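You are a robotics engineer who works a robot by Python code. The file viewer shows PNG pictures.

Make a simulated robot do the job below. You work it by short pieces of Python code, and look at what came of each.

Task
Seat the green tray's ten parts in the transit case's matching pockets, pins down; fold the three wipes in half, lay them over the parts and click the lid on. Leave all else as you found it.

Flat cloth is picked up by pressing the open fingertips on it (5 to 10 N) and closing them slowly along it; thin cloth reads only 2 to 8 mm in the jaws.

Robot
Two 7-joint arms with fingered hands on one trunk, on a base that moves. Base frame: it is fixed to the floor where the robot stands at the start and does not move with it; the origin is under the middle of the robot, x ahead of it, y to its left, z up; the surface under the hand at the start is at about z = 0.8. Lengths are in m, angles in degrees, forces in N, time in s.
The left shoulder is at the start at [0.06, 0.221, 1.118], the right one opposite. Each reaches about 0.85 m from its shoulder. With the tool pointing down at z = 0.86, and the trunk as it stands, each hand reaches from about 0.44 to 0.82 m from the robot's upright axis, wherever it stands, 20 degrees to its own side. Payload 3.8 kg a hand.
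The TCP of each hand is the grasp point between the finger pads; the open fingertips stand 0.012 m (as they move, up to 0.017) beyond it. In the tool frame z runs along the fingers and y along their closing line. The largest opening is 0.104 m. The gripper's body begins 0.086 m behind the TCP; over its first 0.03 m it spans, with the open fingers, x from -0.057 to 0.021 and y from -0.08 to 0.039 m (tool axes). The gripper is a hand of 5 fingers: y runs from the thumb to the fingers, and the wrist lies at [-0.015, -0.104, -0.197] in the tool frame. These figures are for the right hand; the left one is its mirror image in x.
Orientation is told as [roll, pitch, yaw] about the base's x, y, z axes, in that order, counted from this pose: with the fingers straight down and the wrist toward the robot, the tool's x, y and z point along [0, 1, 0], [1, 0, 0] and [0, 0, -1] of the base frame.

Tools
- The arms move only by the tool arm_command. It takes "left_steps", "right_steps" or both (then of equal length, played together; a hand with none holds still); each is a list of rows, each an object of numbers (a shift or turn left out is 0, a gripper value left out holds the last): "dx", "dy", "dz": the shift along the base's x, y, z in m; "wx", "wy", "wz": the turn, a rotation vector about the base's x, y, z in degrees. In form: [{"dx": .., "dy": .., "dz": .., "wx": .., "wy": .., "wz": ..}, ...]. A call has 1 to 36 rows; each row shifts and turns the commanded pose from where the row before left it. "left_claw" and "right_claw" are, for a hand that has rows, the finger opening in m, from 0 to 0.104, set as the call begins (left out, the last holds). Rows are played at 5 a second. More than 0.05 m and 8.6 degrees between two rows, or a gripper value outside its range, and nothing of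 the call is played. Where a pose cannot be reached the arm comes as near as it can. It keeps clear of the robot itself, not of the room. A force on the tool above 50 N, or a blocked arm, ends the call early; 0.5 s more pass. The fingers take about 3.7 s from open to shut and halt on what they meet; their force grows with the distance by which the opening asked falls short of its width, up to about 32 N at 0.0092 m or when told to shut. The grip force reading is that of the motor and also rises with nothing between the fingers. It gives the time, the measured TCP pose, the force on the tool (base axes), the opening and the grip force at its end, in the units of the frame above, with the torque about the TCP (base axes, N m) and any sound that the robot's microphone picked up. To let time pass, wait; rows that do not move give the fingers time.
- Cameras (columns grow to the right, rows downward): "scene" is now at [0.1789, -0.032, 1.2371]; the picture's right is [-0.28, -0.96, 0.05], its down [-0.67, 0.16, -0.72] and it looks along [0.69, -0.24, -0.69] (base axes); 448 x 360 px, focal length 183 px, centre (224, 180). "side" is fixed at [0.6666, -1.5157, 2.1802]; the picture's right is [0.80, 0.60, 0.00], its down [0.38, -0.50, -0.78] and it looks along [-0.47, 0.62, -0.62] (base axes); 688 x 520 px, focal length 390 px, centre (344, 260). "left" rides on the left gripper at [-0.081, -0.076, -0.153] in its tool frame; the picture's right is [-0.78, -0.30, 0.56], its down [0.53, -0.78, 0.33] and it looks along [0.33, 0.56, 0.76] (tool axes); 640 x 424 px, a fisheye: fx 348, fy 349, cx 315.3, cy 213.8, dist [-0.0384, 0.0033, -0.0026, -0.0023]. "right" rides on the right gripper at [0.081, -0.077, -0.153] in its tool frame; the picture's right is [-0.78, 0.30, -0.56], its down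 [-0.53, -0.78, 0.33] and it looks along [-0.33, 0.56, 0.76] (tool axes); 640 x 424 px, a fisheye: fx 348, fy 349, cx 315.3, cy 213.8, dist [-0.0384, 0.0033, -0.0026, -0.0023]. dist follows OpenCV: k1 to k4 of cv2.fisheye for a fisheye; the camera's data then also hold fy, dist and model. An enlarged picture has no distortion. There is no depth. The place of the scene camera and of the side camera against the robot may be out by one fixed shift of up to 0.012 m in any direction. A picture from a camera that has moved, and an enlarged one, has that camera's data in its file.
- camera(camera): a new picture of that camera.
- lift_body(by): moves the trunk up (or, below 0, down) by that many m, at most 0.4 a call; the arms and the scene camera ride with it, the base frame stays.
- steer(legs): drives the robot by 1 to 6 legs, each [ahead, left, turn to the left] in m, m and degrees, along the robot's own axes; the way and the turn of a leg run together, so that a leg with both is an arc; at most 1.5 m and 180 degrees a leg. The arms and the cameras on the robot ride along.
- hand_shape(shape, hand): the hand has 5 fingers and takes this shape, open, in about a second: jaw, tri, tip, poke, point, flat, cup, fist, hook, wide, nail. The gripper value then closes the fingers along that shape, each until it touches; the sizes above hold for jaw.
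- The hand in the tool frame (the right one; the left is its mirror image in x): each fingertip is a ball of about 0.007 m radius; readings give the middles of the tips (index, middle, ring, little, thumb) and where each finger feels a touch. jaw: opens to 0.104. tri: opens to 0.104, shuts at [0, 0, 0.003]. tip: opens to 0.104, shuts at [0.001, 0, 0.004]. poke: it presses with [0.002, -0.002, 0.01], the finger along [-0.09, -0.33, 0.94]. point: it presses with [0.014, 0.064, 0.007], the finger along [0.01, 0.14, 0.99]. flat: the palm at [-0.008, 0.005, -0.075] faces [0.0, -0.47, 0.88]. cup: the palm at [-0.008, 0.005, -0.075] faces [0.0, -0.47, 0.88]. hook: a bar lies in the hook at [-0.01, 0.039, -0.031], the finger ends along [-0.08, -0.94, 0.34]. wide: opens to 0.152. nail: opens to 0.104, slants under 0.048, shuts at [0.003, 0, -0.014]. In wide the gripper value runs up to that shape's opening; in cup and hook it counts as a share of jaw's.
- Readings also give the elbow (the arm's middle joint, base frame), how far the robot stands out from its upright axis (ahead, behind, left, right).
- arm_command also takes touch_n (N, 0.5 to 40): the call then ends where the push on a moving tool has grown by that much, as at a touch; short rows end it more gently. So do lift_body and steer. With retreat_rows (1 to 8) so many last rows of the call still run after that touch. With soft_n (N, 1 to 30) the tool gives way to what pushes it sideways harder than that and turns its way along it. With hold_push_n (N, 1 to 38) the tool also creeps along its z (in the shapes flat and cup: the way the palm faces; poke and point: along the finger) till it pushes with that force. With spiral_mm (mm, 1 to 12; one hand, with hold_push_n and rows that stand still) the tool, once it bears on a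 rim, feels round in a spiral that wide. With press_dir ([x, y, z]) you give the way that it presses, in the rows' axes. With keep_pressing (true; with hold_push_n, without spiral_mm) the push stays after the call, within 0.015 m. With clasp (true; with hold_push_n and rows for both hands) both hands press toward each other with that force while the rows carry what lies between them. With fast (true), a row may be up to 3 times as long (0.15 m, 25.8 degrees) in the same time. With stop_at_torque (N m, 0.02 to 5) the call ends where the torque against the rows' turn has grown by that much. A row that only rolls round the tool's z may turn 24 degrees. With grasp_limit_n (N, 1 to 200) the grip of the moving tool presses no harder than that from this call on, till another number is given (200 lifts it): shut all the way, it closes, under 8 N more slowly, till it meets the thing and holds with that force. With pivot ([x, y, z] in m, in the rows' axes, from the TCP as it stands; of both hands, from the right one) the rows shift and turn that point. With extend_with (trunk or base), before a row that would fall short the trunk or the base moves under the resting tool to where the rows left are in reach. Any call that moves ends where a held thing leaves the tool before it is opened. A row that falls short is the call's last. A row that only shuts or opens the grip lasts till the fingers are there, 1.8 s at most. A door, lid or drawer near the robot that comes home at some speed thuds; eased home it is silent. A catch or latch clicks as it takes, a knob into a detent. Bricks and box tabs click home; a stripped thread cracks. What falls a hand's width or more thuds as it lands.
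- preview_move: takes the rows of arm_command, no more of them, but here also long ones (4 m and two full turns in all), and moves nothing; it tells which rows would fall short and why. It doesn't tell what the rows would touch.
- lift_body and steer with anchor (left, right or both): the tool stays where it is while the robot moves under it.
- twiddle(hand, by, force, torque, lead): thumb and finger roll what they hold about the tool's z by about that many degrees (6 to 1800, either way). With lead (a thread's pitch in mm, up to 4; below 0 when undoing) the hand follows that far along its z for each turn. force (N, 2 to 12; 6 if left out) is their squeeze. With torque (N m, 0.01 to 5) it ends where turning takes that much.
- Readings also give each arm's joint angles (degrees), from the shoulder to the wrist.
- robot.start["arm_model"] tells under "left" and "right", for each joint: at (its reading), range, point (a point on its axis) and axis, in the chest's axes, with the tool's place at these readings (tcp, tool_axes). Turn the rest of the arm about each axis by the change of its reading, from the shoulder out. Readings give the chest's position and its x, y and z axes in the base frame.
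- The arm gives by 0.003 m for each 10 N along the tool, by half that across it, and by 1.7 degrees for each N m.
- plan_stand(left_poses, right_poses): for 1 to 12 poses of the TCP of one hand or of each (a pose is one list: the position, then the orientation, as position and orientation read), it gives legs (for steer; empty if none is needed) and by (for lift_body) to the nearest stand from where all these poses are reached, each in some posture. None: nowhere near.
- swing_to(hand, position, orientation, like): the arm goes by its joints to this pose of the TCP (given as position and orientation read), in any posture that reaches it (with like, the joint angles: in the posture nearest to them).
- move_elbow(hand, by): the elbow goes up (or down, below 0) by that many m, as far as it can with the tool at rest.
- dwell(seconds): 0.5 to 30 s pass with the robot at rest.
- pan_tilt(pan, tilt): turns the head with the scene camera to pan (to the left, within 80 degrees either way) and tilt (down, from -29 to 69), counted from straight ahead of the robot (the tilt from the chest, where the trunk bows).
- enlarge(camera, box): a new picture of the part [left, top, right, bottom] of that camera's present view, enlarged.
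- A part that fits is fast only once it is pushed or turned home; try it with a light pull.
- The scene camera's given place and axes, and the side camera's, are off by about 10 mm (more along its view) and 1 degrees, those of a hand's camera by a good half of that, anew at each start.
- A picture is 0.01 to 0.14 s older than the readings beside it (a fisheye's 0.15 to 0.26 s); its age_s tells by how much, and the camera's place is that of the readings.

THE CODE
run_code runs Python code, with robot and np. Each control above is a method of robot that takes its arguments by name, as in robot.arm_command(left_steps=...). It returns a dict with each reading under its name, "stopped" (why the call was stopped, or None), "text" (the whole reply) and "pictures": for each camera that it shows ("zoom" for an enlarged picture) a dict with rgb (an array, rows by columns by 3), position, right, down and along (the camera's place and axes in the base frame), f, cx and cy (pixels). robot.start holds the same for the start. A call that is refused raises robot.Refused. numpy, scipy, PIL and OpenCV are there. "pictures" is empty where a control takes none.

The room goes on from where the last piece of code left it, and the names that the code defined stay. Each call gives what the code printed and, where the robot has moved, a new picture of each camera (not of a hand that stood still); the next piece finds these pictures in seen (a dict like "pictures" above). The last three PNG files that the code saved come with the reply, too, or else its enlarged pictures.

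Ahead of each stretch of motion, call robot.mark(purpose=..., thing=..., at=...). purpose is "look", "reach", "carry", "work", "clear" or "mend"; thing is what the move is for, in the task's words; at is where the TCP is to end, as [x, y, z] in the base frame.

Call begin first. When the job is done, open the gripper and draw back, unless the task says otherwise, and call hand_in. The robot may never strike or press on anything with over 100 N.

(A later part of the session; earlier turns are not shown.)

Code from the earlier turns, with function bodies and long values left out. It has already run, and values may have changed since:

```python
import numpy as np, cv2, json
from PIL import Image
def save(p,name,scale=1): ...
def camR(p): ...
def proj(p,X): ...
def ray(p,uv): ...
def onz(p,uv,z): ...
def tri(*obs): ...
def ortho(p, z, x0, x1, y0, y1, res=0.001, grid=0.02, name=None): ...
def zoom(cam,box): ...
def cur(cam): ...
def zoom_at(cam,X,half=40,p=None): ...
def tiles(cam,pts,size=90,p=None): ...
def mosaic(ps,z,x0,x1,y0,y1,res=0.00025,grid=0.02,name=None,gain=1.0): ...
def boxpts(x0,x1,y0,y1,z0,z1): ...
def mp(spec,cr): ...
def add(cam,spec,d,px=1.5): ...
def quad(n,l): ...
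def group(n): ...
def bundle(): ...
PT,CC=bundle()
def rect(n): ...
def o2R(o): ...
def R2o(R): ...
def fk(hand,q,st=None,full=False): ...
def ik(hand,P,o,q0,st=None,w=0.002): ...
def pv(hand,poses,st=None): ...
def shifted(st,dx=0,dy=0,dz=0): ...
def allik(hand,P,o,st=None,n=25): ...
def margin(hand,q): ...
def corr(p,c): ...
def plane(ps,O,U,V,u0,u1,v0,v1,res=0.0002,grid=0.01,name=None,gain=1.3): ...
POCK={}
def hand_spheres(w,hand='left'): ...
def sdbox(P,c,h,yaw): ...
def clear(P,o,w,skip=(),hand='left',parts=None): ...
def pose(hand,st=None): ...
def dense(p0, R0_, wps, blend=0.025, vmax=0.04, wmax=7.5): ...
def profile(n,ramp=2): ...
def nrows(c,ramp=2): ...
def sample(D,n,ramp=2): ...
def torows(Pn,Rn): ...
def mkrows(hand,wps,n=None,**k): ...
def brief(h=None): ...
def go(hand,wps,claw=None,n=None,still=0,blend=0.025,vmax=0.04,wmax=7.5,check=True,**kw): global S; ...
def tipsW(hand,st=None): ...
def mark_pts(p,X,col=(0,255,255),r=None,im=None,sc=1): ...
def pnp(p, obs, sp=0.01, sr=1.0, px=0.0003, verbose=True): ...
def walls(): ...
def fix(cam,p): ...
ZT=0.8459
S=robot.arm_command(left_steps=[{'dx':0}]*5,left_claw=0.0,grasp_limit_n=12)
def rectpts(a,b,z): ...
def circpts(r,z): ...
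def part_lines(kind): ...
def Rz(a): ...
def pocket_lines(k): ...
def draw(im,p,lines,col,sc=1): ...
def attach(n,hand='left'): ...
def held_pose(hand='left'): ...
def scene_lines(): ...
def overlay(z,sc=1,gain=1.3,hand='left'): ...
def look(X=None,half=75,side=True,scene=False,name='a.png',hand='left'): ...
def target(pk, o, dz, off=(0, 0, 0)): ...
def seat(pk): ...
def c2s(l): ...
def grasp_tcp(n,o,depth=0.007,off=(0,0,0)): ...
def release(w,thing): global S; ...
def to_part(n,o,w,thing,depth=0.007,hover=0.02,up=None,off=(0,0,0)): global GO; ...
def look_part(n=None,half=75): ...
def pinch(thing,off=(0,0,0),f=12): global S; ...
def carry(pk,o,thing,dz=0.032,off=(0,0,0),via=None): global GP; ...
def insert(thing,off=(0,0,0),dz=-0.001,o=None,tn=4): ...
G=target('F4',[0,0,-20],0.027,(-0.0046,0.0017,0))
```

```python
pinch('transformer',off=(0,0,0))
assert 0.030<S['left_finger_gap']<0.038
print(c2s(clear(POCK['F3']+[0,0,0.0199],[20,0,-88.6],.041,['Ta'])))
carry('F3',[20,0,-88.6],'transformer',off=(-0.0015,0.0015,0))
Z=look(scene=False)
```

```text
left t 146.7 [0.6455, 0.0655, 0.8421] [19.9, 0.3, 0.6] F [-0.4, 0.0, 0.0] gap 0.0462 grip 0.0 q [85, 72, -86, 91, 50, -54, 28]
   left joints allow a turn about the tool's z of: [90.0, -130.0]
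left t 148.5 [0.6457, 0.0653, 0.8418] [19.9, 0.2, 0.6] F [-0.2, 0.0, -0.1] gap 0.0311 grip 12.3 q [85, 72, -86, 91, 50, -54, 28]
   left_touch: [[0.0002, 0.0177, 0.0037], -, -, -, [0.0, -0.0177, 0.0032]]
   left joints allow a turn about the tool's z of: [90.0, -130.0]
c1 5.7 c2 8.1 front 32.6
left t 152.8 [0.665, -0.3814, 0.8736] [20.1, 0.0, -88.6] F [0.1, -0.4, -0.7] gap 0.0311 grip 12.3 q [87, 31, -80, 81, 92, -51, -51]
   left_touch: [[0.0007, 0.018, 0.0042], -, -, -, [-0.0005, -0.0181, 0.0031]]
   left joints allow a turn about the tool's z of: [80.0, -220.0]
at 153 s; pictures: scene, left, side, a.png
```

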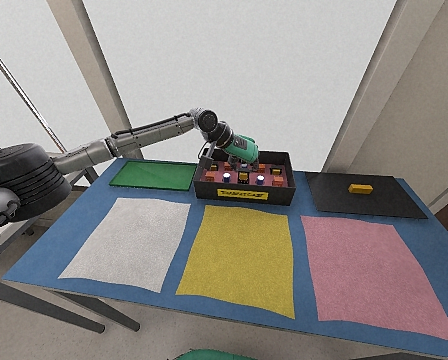

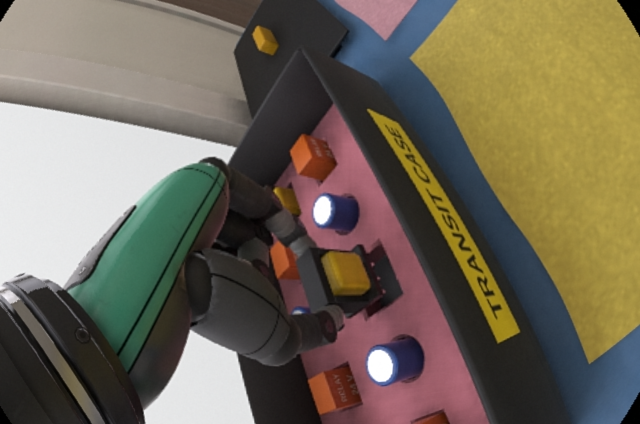

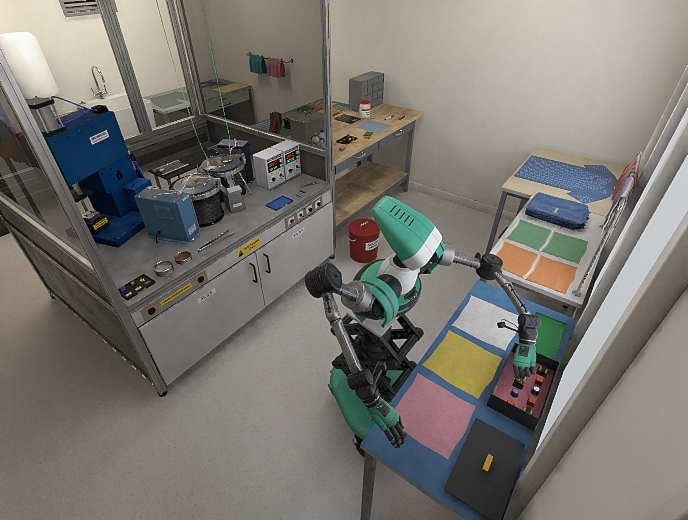

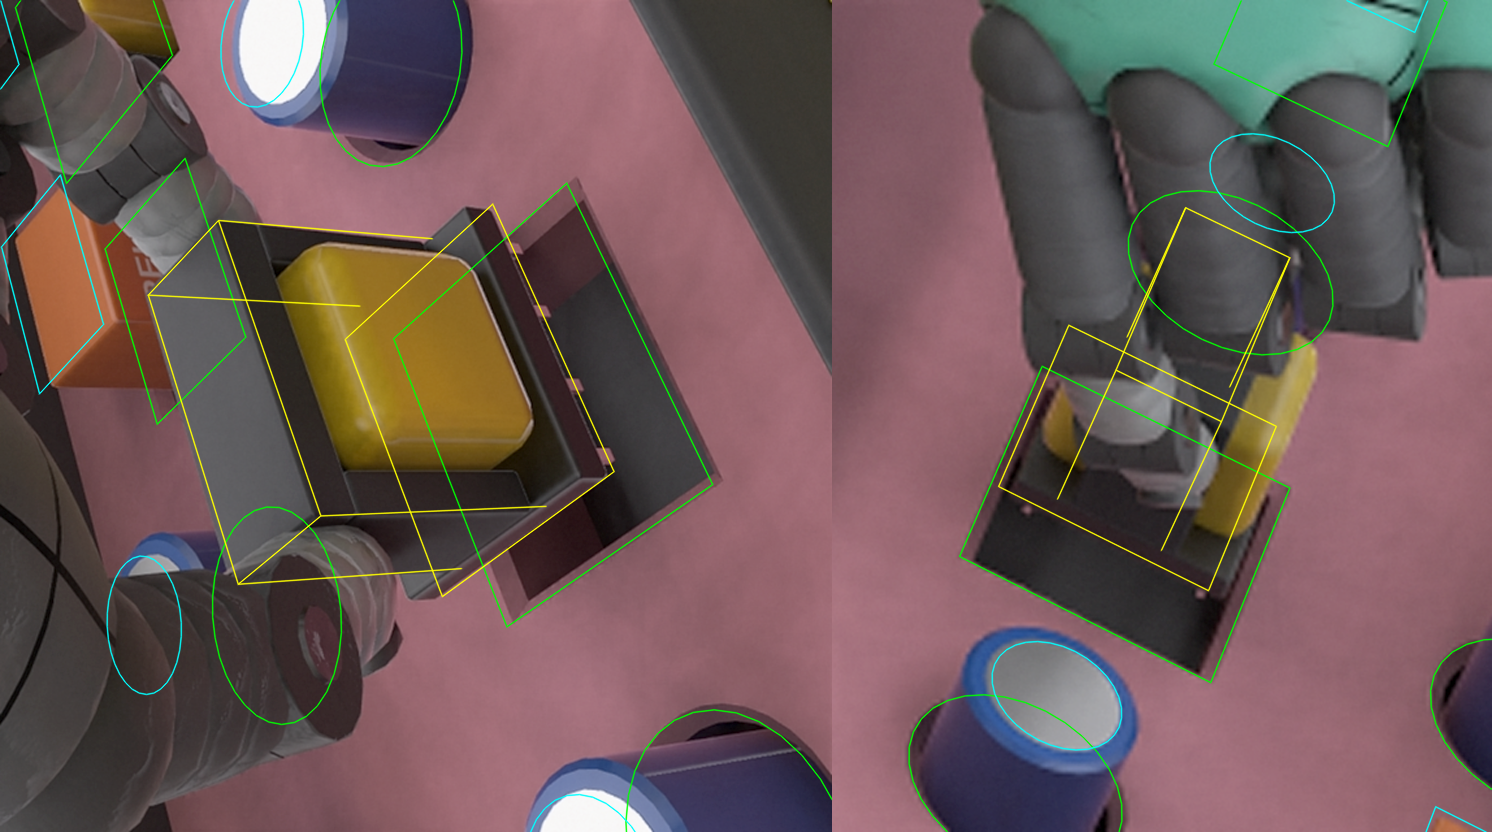

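```python
insert('transformer',off=(-0.0026,0.0006,0),dz=-0.002)
Z=look(side=False)
```

```text
left t 155.2 [0.6655, -0.3813, 0.8447] [20.1, 0.0, -88.6] F [0.0, 0.0, 0.0] gap 0.0308 grip 12.0 q [84, 31, -81, 79, 90, -49, -53]
STOPPED stopped in row 9 (left hand): the force on the tool changed by as much as was asked; the commanded pose now lies on the row's line, as far along as the tool got
   left_touch: [[-0.0002, 0.0182, 0.004], -, -, -, [-0.0003, -0.0183, 0.0029]]
   left joints allow a turn about the tool's z of: [80.0, -220.0]
   stopped in row 9 (left hand): the force on the tool changed by as much as was asked; the commanded pose now lies on the row's line, as far along as the tool got
height over tray level mm 2.8
at 155 s; pictures: scene, left, side, a.png
```

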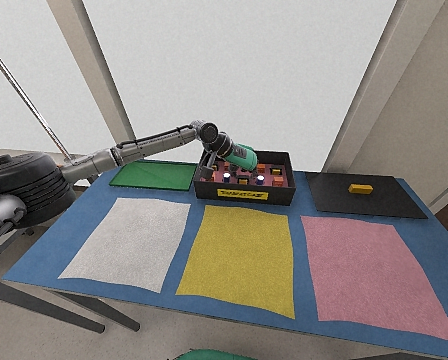

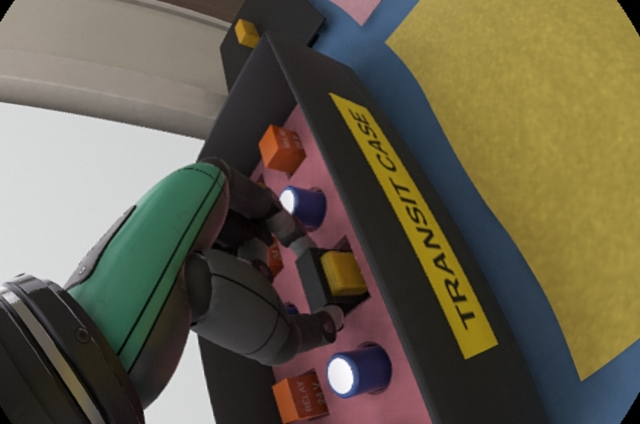

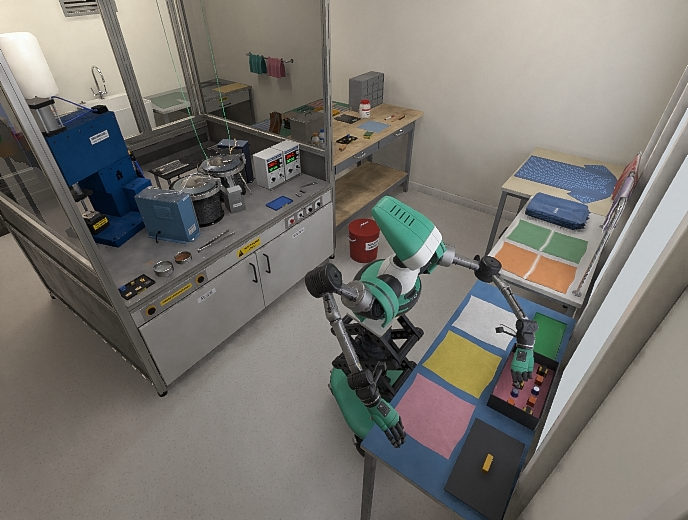

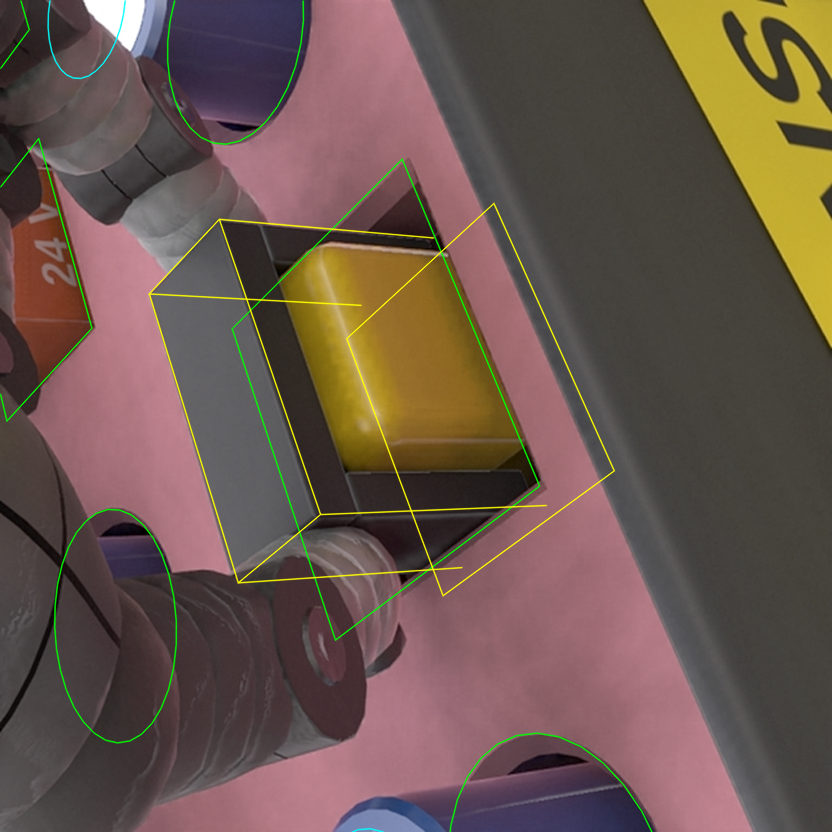

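```python
WIPE={}
for n in 'wyp':
    q=np.array([PT[n+str(i)] for i in range(4)]); L=(q[0]+q[3])/2; Rr=(q[1]+q[2])/2; u=(L-Rr)/np.linalg.norm(L-Rr)
    WIPE[n]=dict(L=L-u*0.024,R=Rr+u*0.022,yaw=np.degrees(np.arctan2(-u[0],u[1]))); print(n,WIPE[n])
def OO(h,pitch=0,yaw=0,ro=8,toe=4): s=1 if h=='left' else -1; return [-ro*s,pitch,yaw-toe*s]
qn=np.array([40,40,-30,110,40,-80,20.])
def test(st,poses,tag):
    out=[]
    for h,P,o in poses:
        q,e,a=ik(h,P,o,qn,st,w=0.01); el=fk(h,q,st,True)[2][3]
        out.append('%s e%.0f m%.0f %s el%s'%(h[0],e,margin(h,q).min(),np.round(q).astype(int).tolist(),np.round(el,2)))
    print(tag,' | '.join(out))
for dz in (0,0.1,0.18):
    st=shifted(S,0,0.015,dz)
    test(st,[('left',WIPE['y']['L']+[0,0,.012],OO('left'))],'dz%.2f pick'%dz)
    test(st,[('left',[0.441,-0.292,1.01],OO('left'))],'   lift')
    test(st,[('left',[0.755,-0.28,0.97],OO('left')),('left',[0.66,-0.28,0.87],OO('left',-25))],'   case')
for y0 in (-0.38,-0.3,-0.22):
    st=shifted(S,0,y0+0.398,0.15)
    test(st,[('left',WIPE['w']['L']+[0,0,.012],OO('left')),('right',WIPE['w']['R']+[0,0,.012],OO('right'))],'white y0 %.2f'%y0)
    test(st,[('left',WIPE['w']['L']+[0,0,.2],OO('left')),('right',WIPE['w']['R']+[0,0,.2],OO('right'))],'   lifted')
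    test(st,[('left',[0.755,-0.28,0.97],OO('left')),('right',[0.755,-0.48,0.97],OO('right'))],'   case')
```

```text
w {'L': array([ 0.4359, -0.0015,  0.8015]), 'R': array([ 0.4413, -0.2046,  0.8015]), 'yaw': np.float64(1.5419045766179134)}
y {'L': array([ 0.4436, -0.2911,  0.8015]), 'R': array([ 0.4383, -0.4942,  0.8015]), 'yaw': np.float64(-1.4881959994528224)}
p {'L': array([ 0.4425, -0.581 ,  0.8016]), 'R': array([ 0.4444, -0.7847,  0.8015]), 'yaw': np.float64(0.533084040820012)}
dz0.00 pick l e0 m4 [16, 38, -34, 140, 15, -87, 51] el[0.16 0.01 0.88]
   lift l e0 m1 [61, 38, -34, 143, 52, -114, 67] el[0.31 0.   0.99]
   case l e0 m33 [75, 14, -34, 67, 34, -82, 25] el[ 0.38 -0.11  1.02] | l e0 m33 [33, 27, -30, 111, 8, -59, 38] el[ 0.24 -0.04  0.88]
dz0.10 pick l e0 m16 [6, 37, -37, 128, 5, -69, 50] el[ 0.12 -0.    0.97]
   lift l e3 m1 [32, 29, -29, 143, 26, -110, 49] el[ 0.23 -0.03  0.99]
   case l e0 m38 [65, 15, -35, 67, 31, -72, 25] el[ 0.36 -0.11  1.08] | l e0 m43 [24, 22, -29, 101, 0, -44, 37] el[ 0.2  -0.07  0.96]
dz0.18 pick l e0 m28 [2, 32, -37, 116, -1, -57, 49] el[ 0.1  -0.02  1.04]
   lift l e0 m2 [18, 38, -34, 142, 16, -90, 52] el[0.17 0.   1.07]
   case l e0 m36 [60, 13, -37, 61, 29, -62, 24] el[ 0.35 -0.11  1.13] | l e0 m37 [19, 14, -24, 89, -5, -31, 32] el[ 0.18 -0.1   1.02]
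white y0 -0.38 l e0 m33 [18, 91, -58, 111, 16, -12, 77] el[0.13 0.13 1.25] | r e0 m19 [27, -4, -66, 86, -16, -74, 68] el[ 0.21 -0.55  1.  ]
   lifted l e0 m13 [-6, 25, 38, 131, 52, -92, -6] el[ 0.07 -0.02  1.02] | r e0 m12 [43, -8, -64, 105, -3, -103, 65] el[ 0.27 -0.54  1.04]
   case l e0 m37 [62, 14, -36, 64, 30, -66, 25] el[ 0.35 -0.11  1.11] | r e0 m36 [62, 13, -37, 63, 30, -66, 24] el[ 0.35 -0.65  1.11]
white y0 -0.30 l e0 m25 [-22, 37, 7, 119, 37, -47, 10] el[0.01 0.1  1.06] | r e0 m32 [21, 9, -60, 101, -14, -73, 63] el[ 0.18 -0.54  0.99]
   lifted l e0 m4 [-8, 27, 26, 140, 45, -89, 7] el[0.06 0.06 1.02] | r e0 m11 [38, 5, -59, 120, 0, -104, 61] el[ 0.26 -0.52  1.02]
   case l e0 m27 [65, 4, -40, 57, 24, -65, 31] el[ 0.36 -0.08  1.12] | r e0 m44 [60, 21, -32, 65, 36, -65, 17] el[ 0.34 -0.61  1.11]
white y0 -0.22 l e0 m21 [-16, 40, -10, 123, 20, -50, 31] el[0.04 0.19 1.05] | r e0 m32 [14, 20, -52, 112, -10, -70, 57] el[ 0.15 -0.52  0.99]
   lifted l e4 m1 [-2, 31, 8, 143, 37, -91, 22] el[0.09 0.16 1.02] | r e0 m12 [33, 18, -51, 132, 6, -102, 57] el[ 0.24 -0.51  1.02]
   case l e0 m15 [71, -8, -43, 42, 20, -61, 36] el[ 0.37 -0.06  1.15] | r e0 m50 [60, 27, -28, 62, 43, -64, 7] el[ 0.33 -0.56  1.12]
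at 155 s; pictures: none, as the robot has not moved
```

```python
release(0.042,'transformer'); seat('F3')
robot.mark(purpose='clear',thing='the seated parts',at=list(pose('left')[0]+[0,0,0.18]))
S=robot.lift_body(by=0.18); brief(); print(S['chest position'],S['chest axes'],S['trunk travel left (down, up)'])
zd=fix('side',zoom('side',[492,345,560,420])); 
zl=fix('left',zoom_at('left',POCK['F3']+[0.03,0,0],130))
Image.fromarray(overlay(zd,1.7)).save('a.png'); Image.fromarray(overlay(zl,1.7)).save('b.png')
q0=np.array(S['right_joint angles'],float)
qt,e,a=ik('right',WIPE['y']['R']+[0,0,0.12],OO('right'),np.array([15,35,-35,125,10,-75,50.]),S,w=0.02); print(np.round(qt),e)
for s in np.linspace(0,1,9):
    P,R,J=fk('right',q0+(qt-q0)*s,S,True); print(np.round(P,2),np.round(R[:,2],2),np.round(J[3],2),np.round(J[5],2))
```

```text
left t 156.9 [0.6656, -0.3815, 0.8443] [20.1, 0.0, -88.6] F [0.0, 0.2, 0.0] gap 0.0417 grip 0.0 q [84, 31, -81, 79, 90, -49, -53]
   left joints allow a turn about the tool's z of: [80.0, -220.0]
left t 159.7 [0.6654, -0.3816, 1.0222] [20.1, -0.2, -89.0] F [-0.4, 0.3, 0.4] gap 0.0417 grip 0.1 q [60, 16, -50, 63, 72, -64, -67]
right t 159.7 [0.3762, -0.8986, 1.1116] [-0.2, 0.0, 0.1] F [0.0, 0.2, 0.4] gap 0.1036 grip 0.1 q [6, 145, -51, 121, 22, 15, 100]
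[0.026, -0.3981, 1.3103] [[0.9998, -0.0035, -0.0171], [0.0035, 1.0, 0.0002], [0.0171, -0.0003, 0.9999]] [-0.38, 0.076]
[  7.  37. -38. 124.  12. -71.  50.] 0.0007821514574103773
[ 0.38 -0.9   1.11] [-0. -0. -1.] [ 0.06 -0.8   1.54] [ 0.27 -0.91  1.31]
[ 0.4  -0.87  1.05] [ 0.04  0.01 -1.  ] [ 0.07 -0.85  1.49] [ 0.28 -0.89  1.25]
[ 0.41 -0.84  1.  ] [ 0.08  0.02 -1.  ] [ 0.07 -0.89  1.43] [ 0.3  -0.86  1.19]
[ 0.43 -0.79  0.96] [ 0.1   0.03 -0.99] [ 0.08 -0.91  1.37] [ 0.31 -0.82  1.15]
[ 0.44 -0.74  0.93] [ 0.11  0.04 -0.99] [ 0.09 -0.91  1.3 ] [ 0.32 -0.77  1.11]
[ 0.45 -0.68  0.91] [ 0.11  0.06 -0.99] [ 0.09 -0.9   1.23] [ 0.32 -0.71  1.09]
[ 0.45 -0.61  0.9 ] [ 0.09  0.08 -0.99] [ 0.1  -0.87  1.17] [ 0.33 -0.65  1.09]
[ 0.45 -0.55  0.91] [ 0.05  0.11 -0.99] [ 0.11 -0.83  1.11] [ 0.33 -0.6   1.09]
[ 0.44 -0.49  0.92] [-0.01  0.14 -0.99] [ 0.11 -0.78  1.07] [ 0.34 -0.54  1.11]
at 160 s; pictures: scene, right, left, side, a.png, b.png
```

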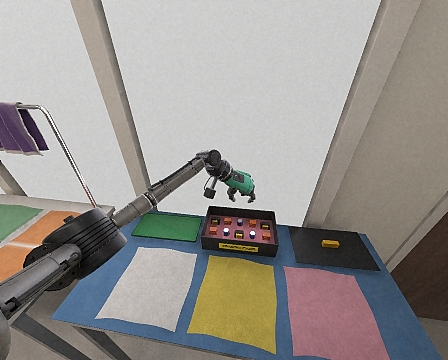

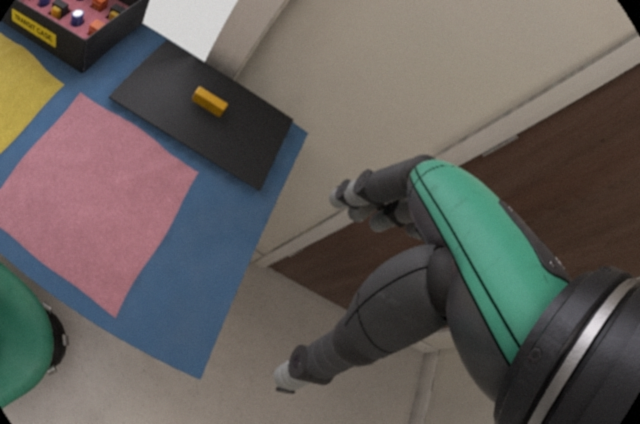

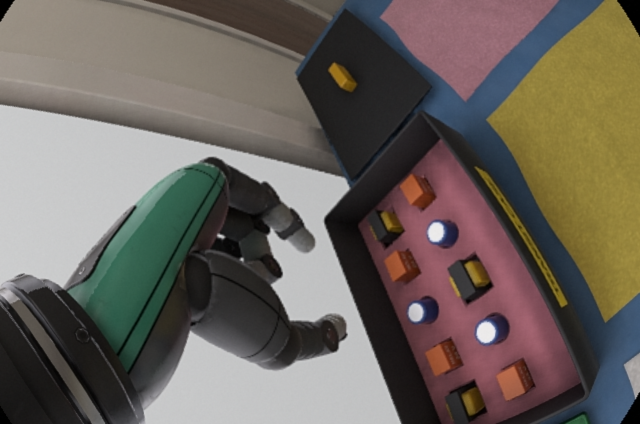

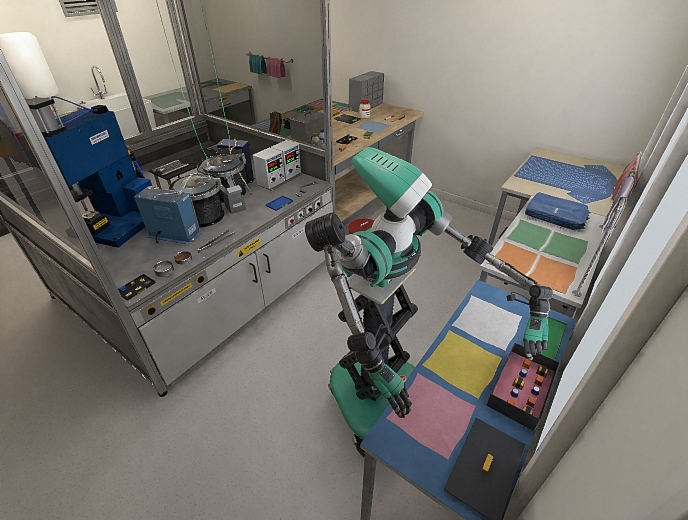

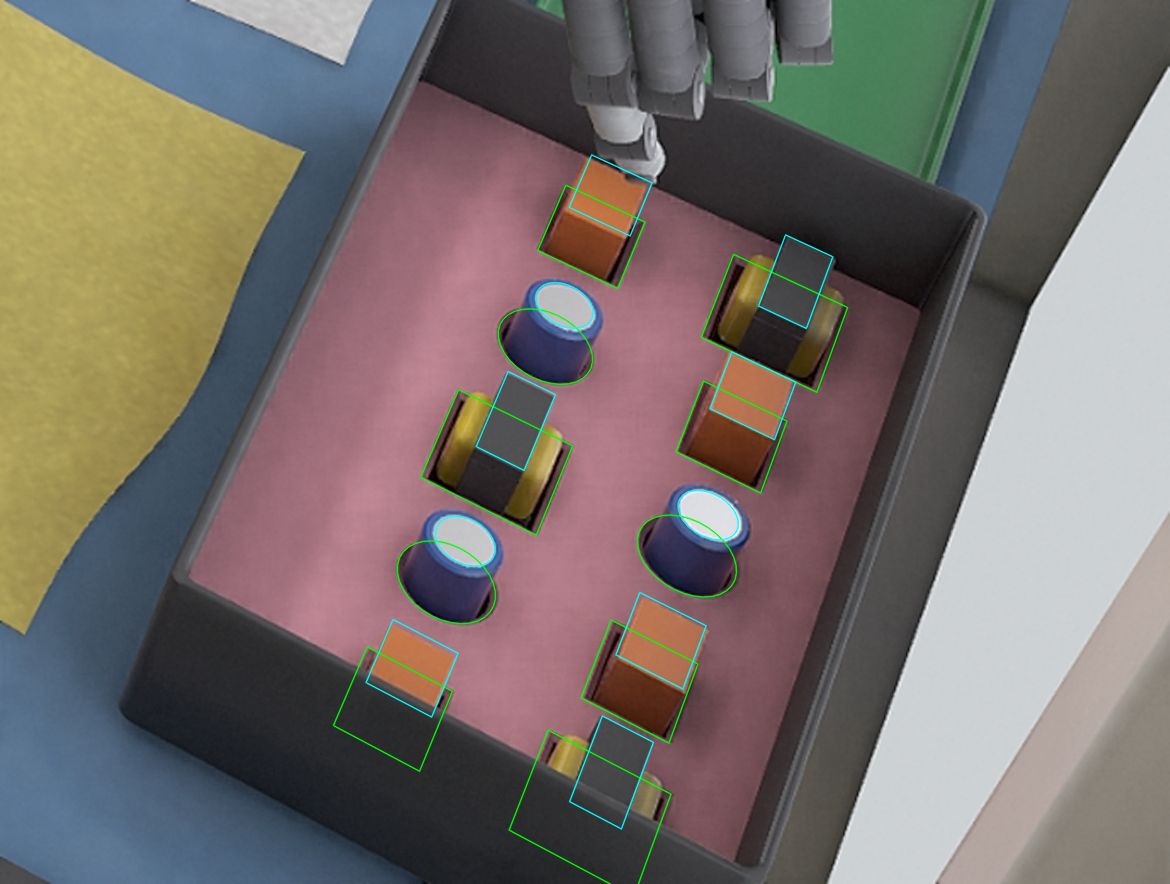

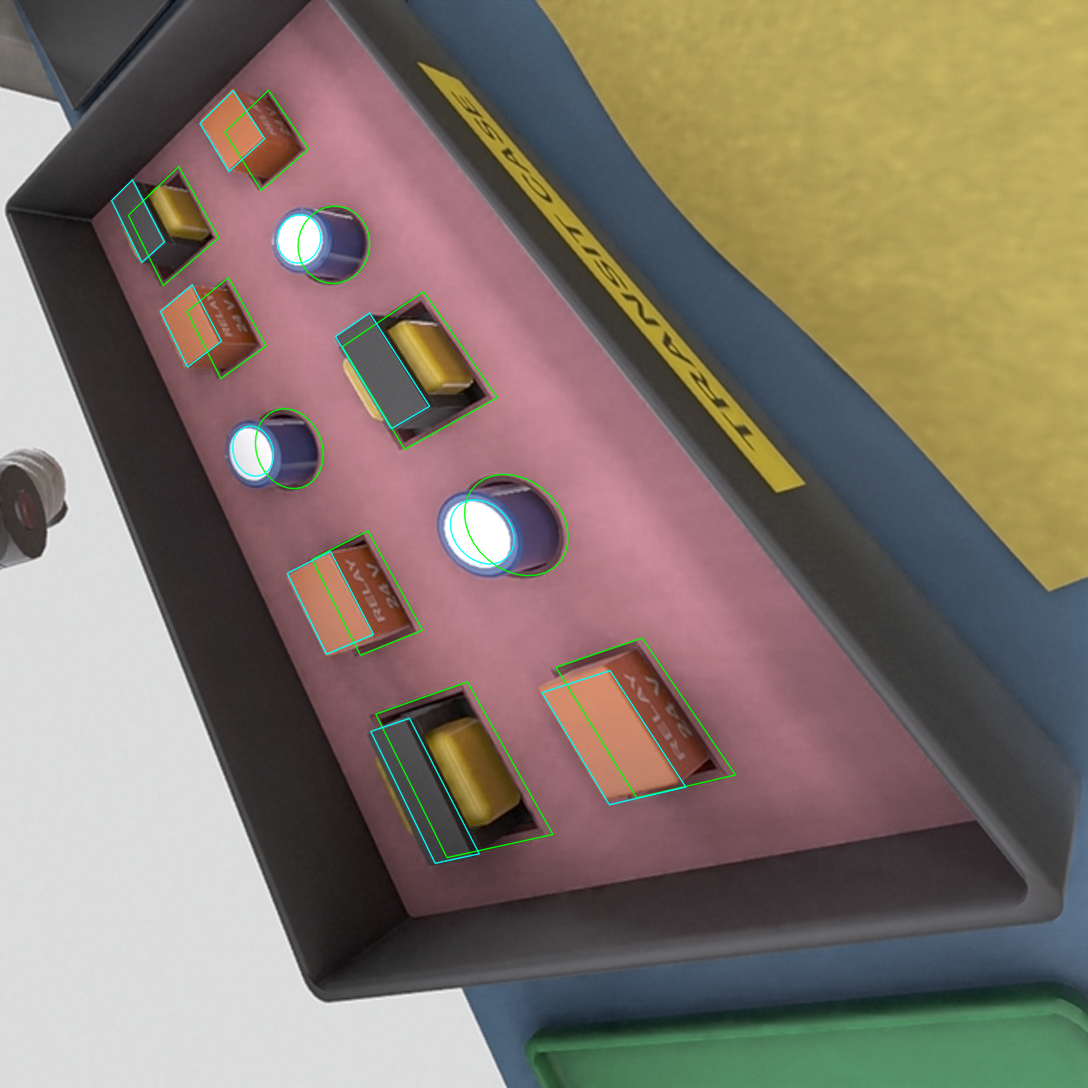

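```python
def go2(wl,wr,cl=None,cr=None,n=None,still=0,blend=0.025,vmax=0.04,wmax=7.5,check=True,dry=False,**kw):
    global S
    Dl=dense(*pose('left'),wl,blend=blend,vmax=vmax,wmax=wmax); Dr=dense(*pose('right'),wr,blend=blend,vmax=vmax,wmax=wmax)
    n=max(n or 1,nrows(Dl[2][-1]),nrows(Dr[2][-1]))
    a=dict(left_steps=torows(*sample(Dl,n))+[{'dx':0.}]*still,right_steps=torows(*sample(Dr,n))+[{'dx':0.}]*still)
    if check or dry:
        t=robot.preview_move(**a)['text']
        if dry: print(n,t); return
        if 'would fall short' in t: print(t); raise RuntimeError('short')
    if cl is not None: a['left_claw']=cl
    if cr is not None: a['right_claw']=cr
    S=robot.arm_command(**a,**kw); brief(); return S
W=WIPE['y']
robot.mark(purpose='look',thing='the wipes and the transit case',at=list(pose('left')[0]))
S=robot.pan_tilt(pan=0,tilt=55)
robot.mark(purpose='reach',thing='yellow wipe',at=list(W['R']+[0,0,0.012]))
S=robot.hand_shape(shape='tip',hand='right')
S=robot.swing_to(hand='right',position=[float(v) for v in W['R']+[0,0,0.11]],orientation=[float(v) for v in OO('right',0,W['yaw'])],like=[float(v) for v in qt]); brief('right')
wl=[(W['L']+[0.02,0,0.16],OO('left',1,W['yaw'])),(W['L']+[0,0,0.03],None)]; wr=[(W['R']+[0,0,0.03],OO('right',1,W['yaw']))]
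go2(wl,wr,dry=True)
```

```text
right t 165.6 [0.4386, -0.4941, 0.9115] [7.8, -0.1, 2.6] F [0.1, -0.2, 0.1] gap 0.1039 grip 0.0 q [6, 36, -38, 123, 9, -71, 50]
17 every row is in reach
left fingertips at the last pose, as now bent (base frame): [[0.47, -0.295, 0.826], [0.441, -0.276, 0.876], [0.44, -0.258, 0.883], [0.44, -0.247, 0.887], [0.414, -0.289, 0.829]]
right fingertips at the last pose, as now bent (base frame): [[0.496, -0.492, 0.828], [0.436, -0.51, 0.876], [0.433, -0.527, 0.882], [0.433, -0.539, 0.887], [0.378, -0.496, 0.83]]
at 166 s; pictures: scene, right, side
```

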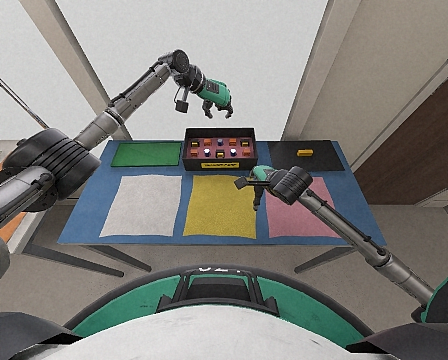

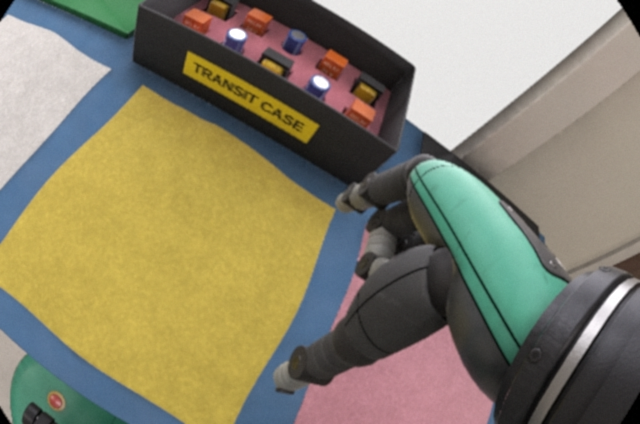

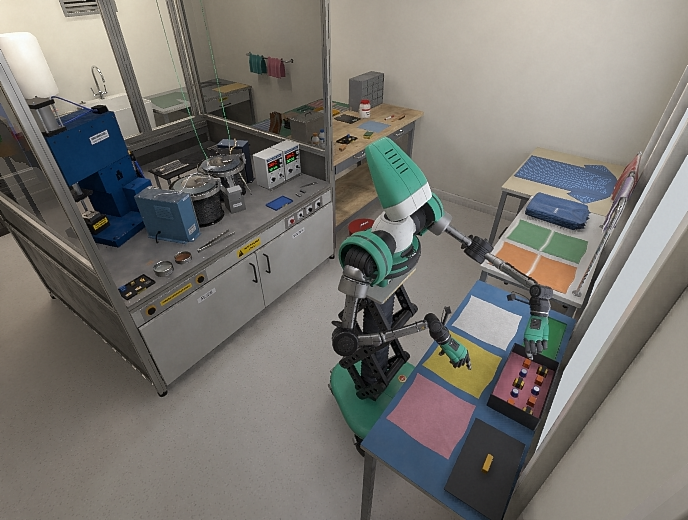

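```python
robot.mark(purpose='reach',thing='yellow wipe',at=list(W['L']+[0,0,0.012]))
go2(wl,wr,cl=0.05,cr=0.05)
def cloth_look(name='a.png',X=None,half=150):
    ims=[]
    for h in ('left','right'):
        z=fix(h,zoom(h,[175,140,475,424])); im=z['rgb'].copy(); mark_pts(z,tipsW(h)[[0,4]],(255,0,0),0.007,im)
        for n in 'wyp': draw(im,z,[np.array([PT[n+str(i%4)] for i in range(5)])],(0,255,255))
        ims.append(im)
    Image.fromarray(np.hstack(ims)).save(name)
cloth_look()
zd=fix('side',zoom('side',[415,290,535,410])); im=cv2.resize(zd['rgb'],None,fx=1.6,fy=1.6,interpolation=cv2.INTER_CUBIC)
for h in ('left','right'): mark_pts(zd,tipsW(h)[[0,4]],(255,0,0),0.007,im,1.6)
Image.fromarray(im).save('b.png')
```

```text
left t 169.5 [0.4421, -0.2913, 0.8316] [-8.2, 1.3, -5.5] F [-0.1, 0.5, -0.1] gap 0.0484 grip 0.0 q [6, 38, -43, 110, 10, -56, 50]
right t 169.5 [0.4382, -0.4942, 0.8312] [8.0, 1.0, 2.3] F [0.2, -0.1, 0.3] gap 0.049 grip 0.0 q [3, 32, -40, 111, 4, -59, 51]
   left joints allow a turn about the tool's z of: [210.0, -110.0]
   right joints allow a turn about the tool's z of: [100.0, -220.0]
at 169 s; pictures: scene, right, left, side, a.png, b.png
```

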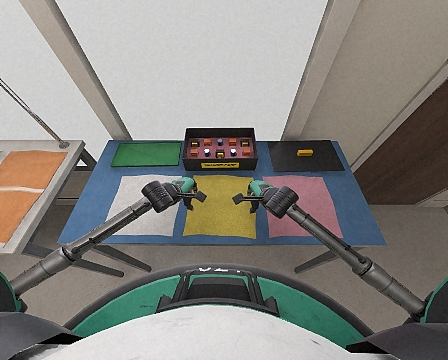

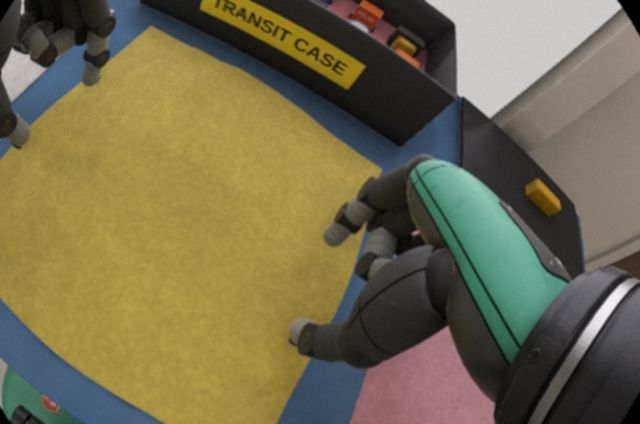

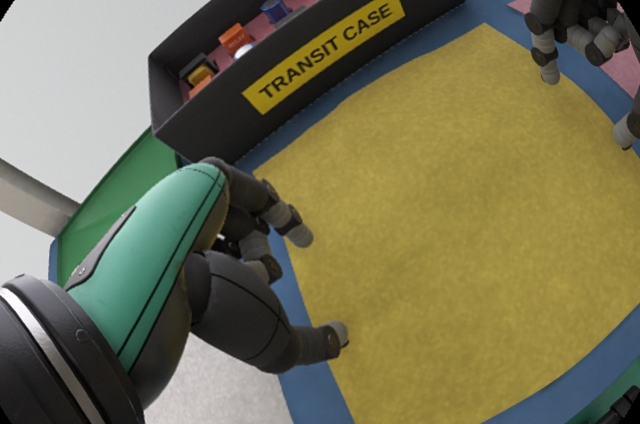

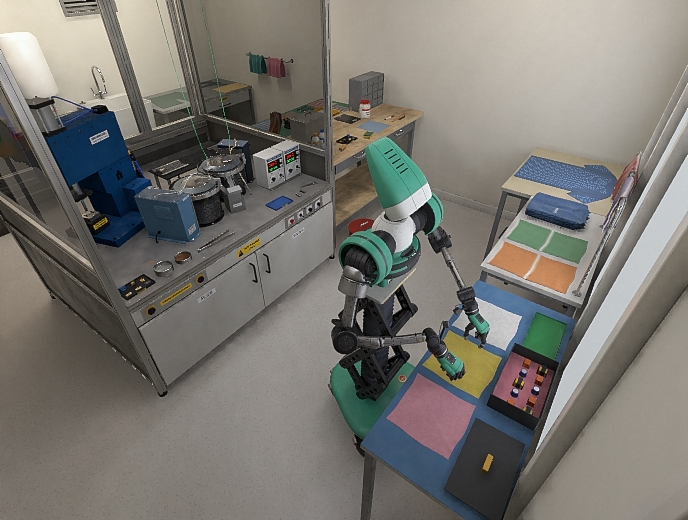

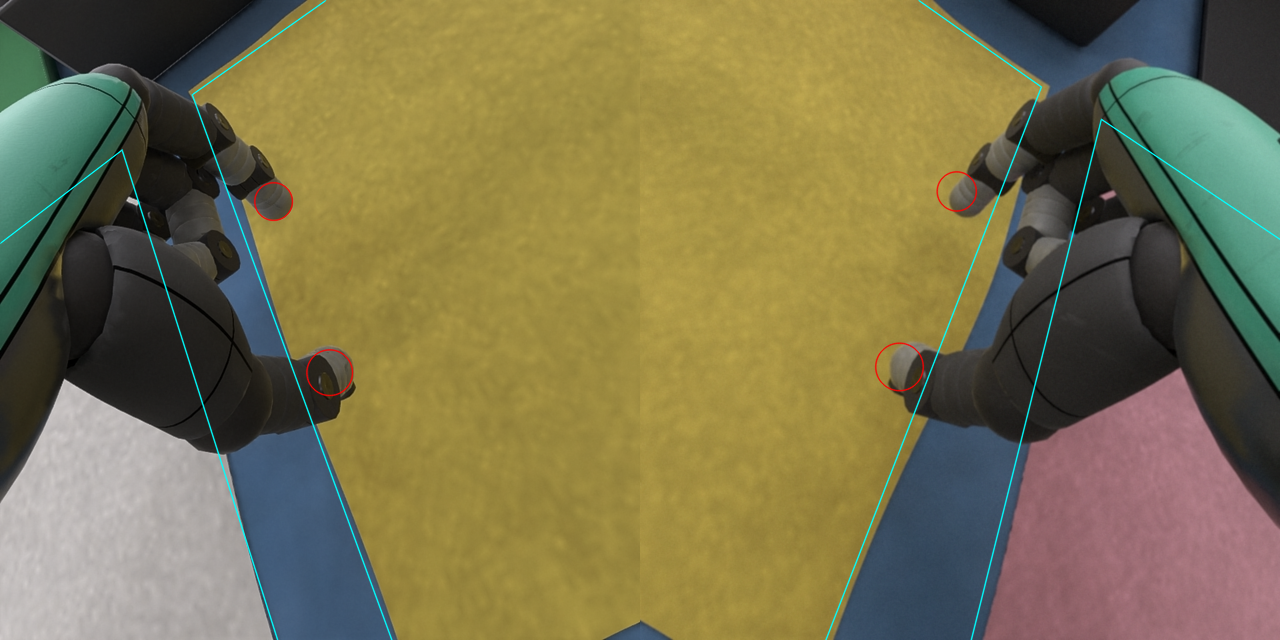

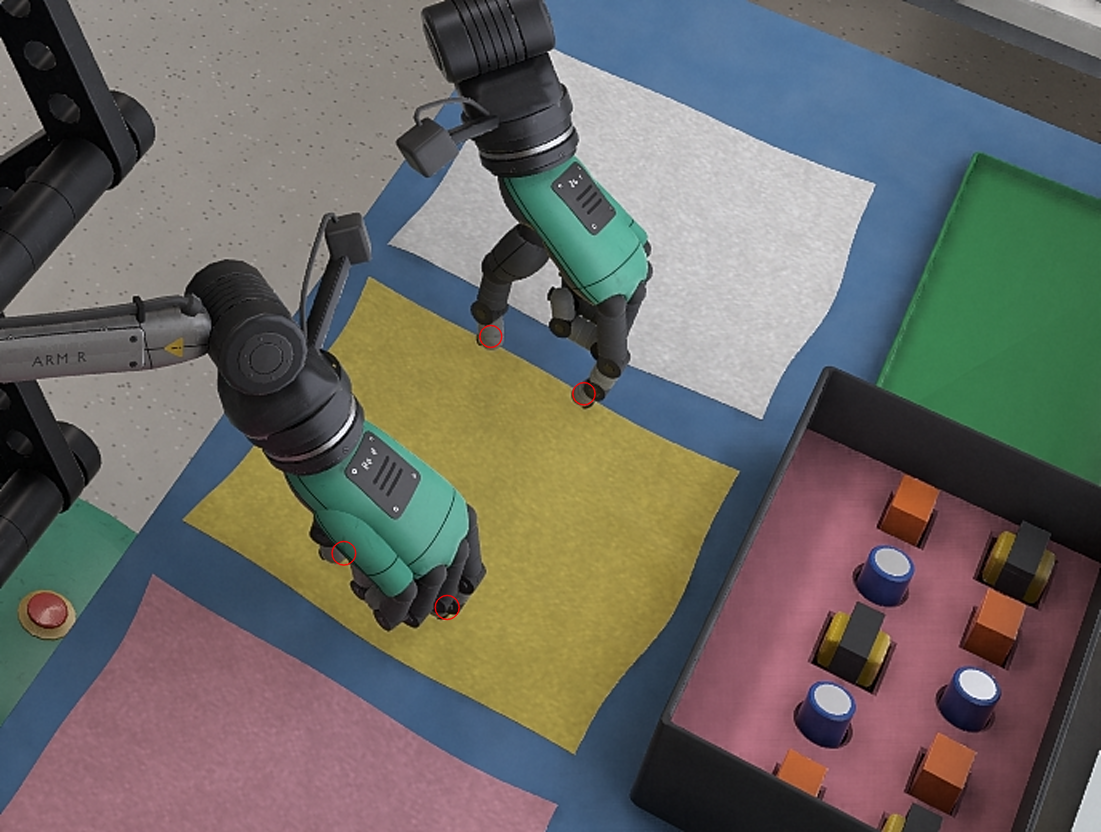

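```python
def press_pinch(W,thing,f=7,lim=20):
    global S
    robot.mark(purpose='work',thing='pinch up the '+thing+' along its middle line',at=list(W['L']+[0,0,0.012]))
    a={}
    for h,k in (('left','L'),('right','R')):
        a[h+'_steps']=mkrows(h,[(W[k]+[0,0,0.0145],OO(h,1,W['yaw']))],n=3)[0]+[{'dx':0.}]*4
    S=robot.arm_command(**a,hold_push_n=f,press_dir=[0,0,-1]); brief()
press_pinch(W,'yellow wipe')
```

```text
left t 171.4 [0.4445, -0.2921, 0.8141] [-8.2, 0.4, -5.6] F [-0.3, -0.6, 7.3] gap 0.0498 grip 0.0 q [6, 36, -43, 107, 8, -53, 50]
right t 171.4 [0.4388, -0.4933, 0.8135] [8.2, 0.3, 2.8] F [-0.9, -0.1, 7.3] gap 0.049 grip 0.0 q [2, 32, -41, 107, 3, -55, 51]
   left joints allow a turn about the tool's z of: [210.0, -120.0]
   right joints allow a turn about the tool's z of: [100.0, -220.0]
at 171 s; pictures: scene, right, left, side
```

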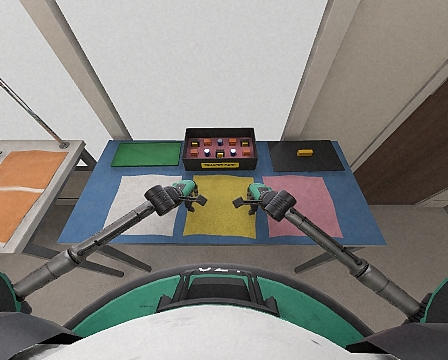

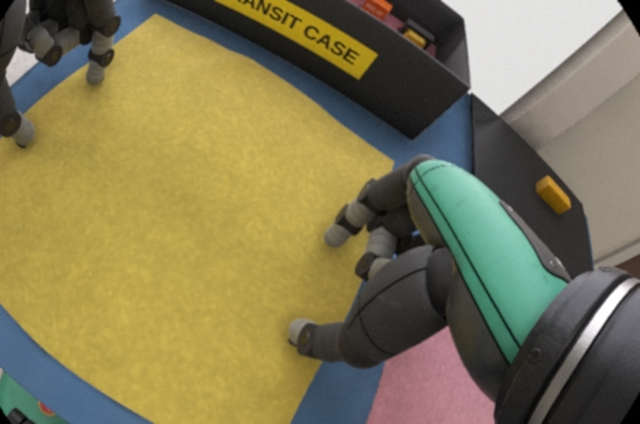

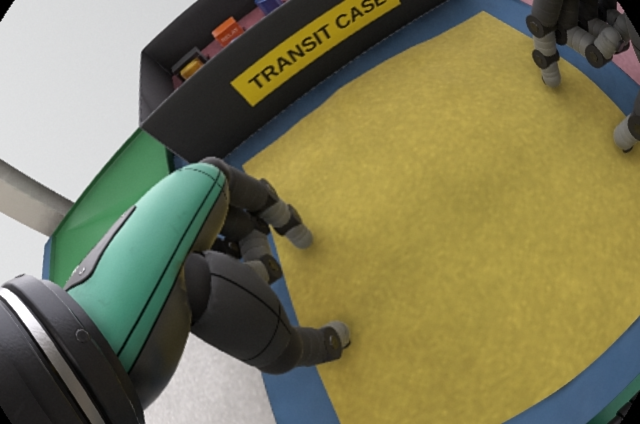

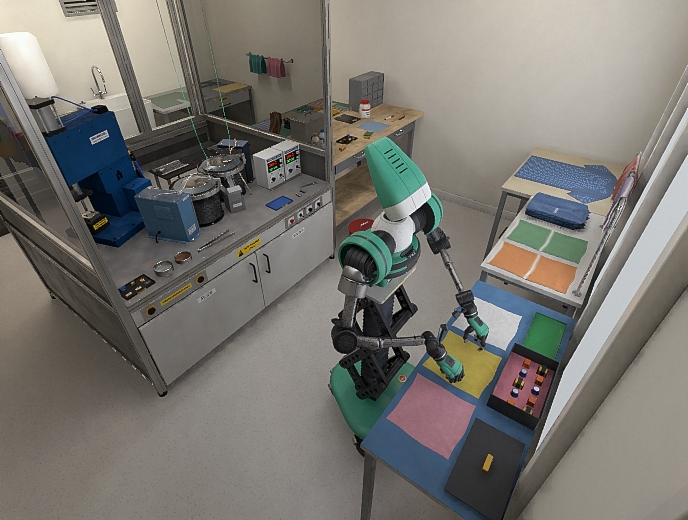

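```python
def close2(f=7,lim=20):
    global S
    S=robot.arm_command(left_steps=[{'dx':0.}]*8,right_steps=[{'dx':0.}]*8,left_claw=0.0,right_claw=0.0,hold_push_n=f,press_dir=[0,0,-1],grasp_limit_n=lim); brief()
close2()
print(S['left_fingertips'],S['right_fingertips'])
cloth_look()
def sideview(box=(415,290,535,410),name='b.png',sc=1.6):
    zd=fix('side',zoom('side',box)); im=cv2.resize(zd['rgb'],None,fx=sc,fy=sc,interpolation=cv2.INTER_CUBIC); Image.fromarray(im).save(name); return zd
sideview();
```

```text
left t 176.1 [0.4436, -0.2919, 0.8081] [-7.9, 0.6, -5.5] F [-1.4, 1.3, 6.6] gap 0.0059 grip 19.5 q [5, 36, -43, 106, 7, -52, 50]
right t 176.1 [0.439, -0.4946, 0.813] [8.1, 0.4, 2.6] F [0.4, -2.9, 7.6] gap 0.0118 grip 20.3 q [2, 32, -41, 107, 3, -55, 51]
   left joints allow a turn about the tool's z of: [210.0, -120.0]
   right joints allow a turn about the tool's z of: [100.0, -220.0]
[[-0.0043, -0.0044, -0.0038], [0.0087, -0.0021, -0.0591], [0.0247, -0.0044, -0.0656], [0.0371, -0.0058, -0.0707], [0.0047, 0.0102, -0.0046]] [[0.0023, 0.0209, 0.0042], [-0.009, -0.0021, -0.0578], [-0.0254, -0.005, -0.0653], [-0.0366, -0.0049, -0.0693], [0.0011, 0.0072, 0.0002]]
at 176 s; pictures: scene, right, left, side, a.png, b.png
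```

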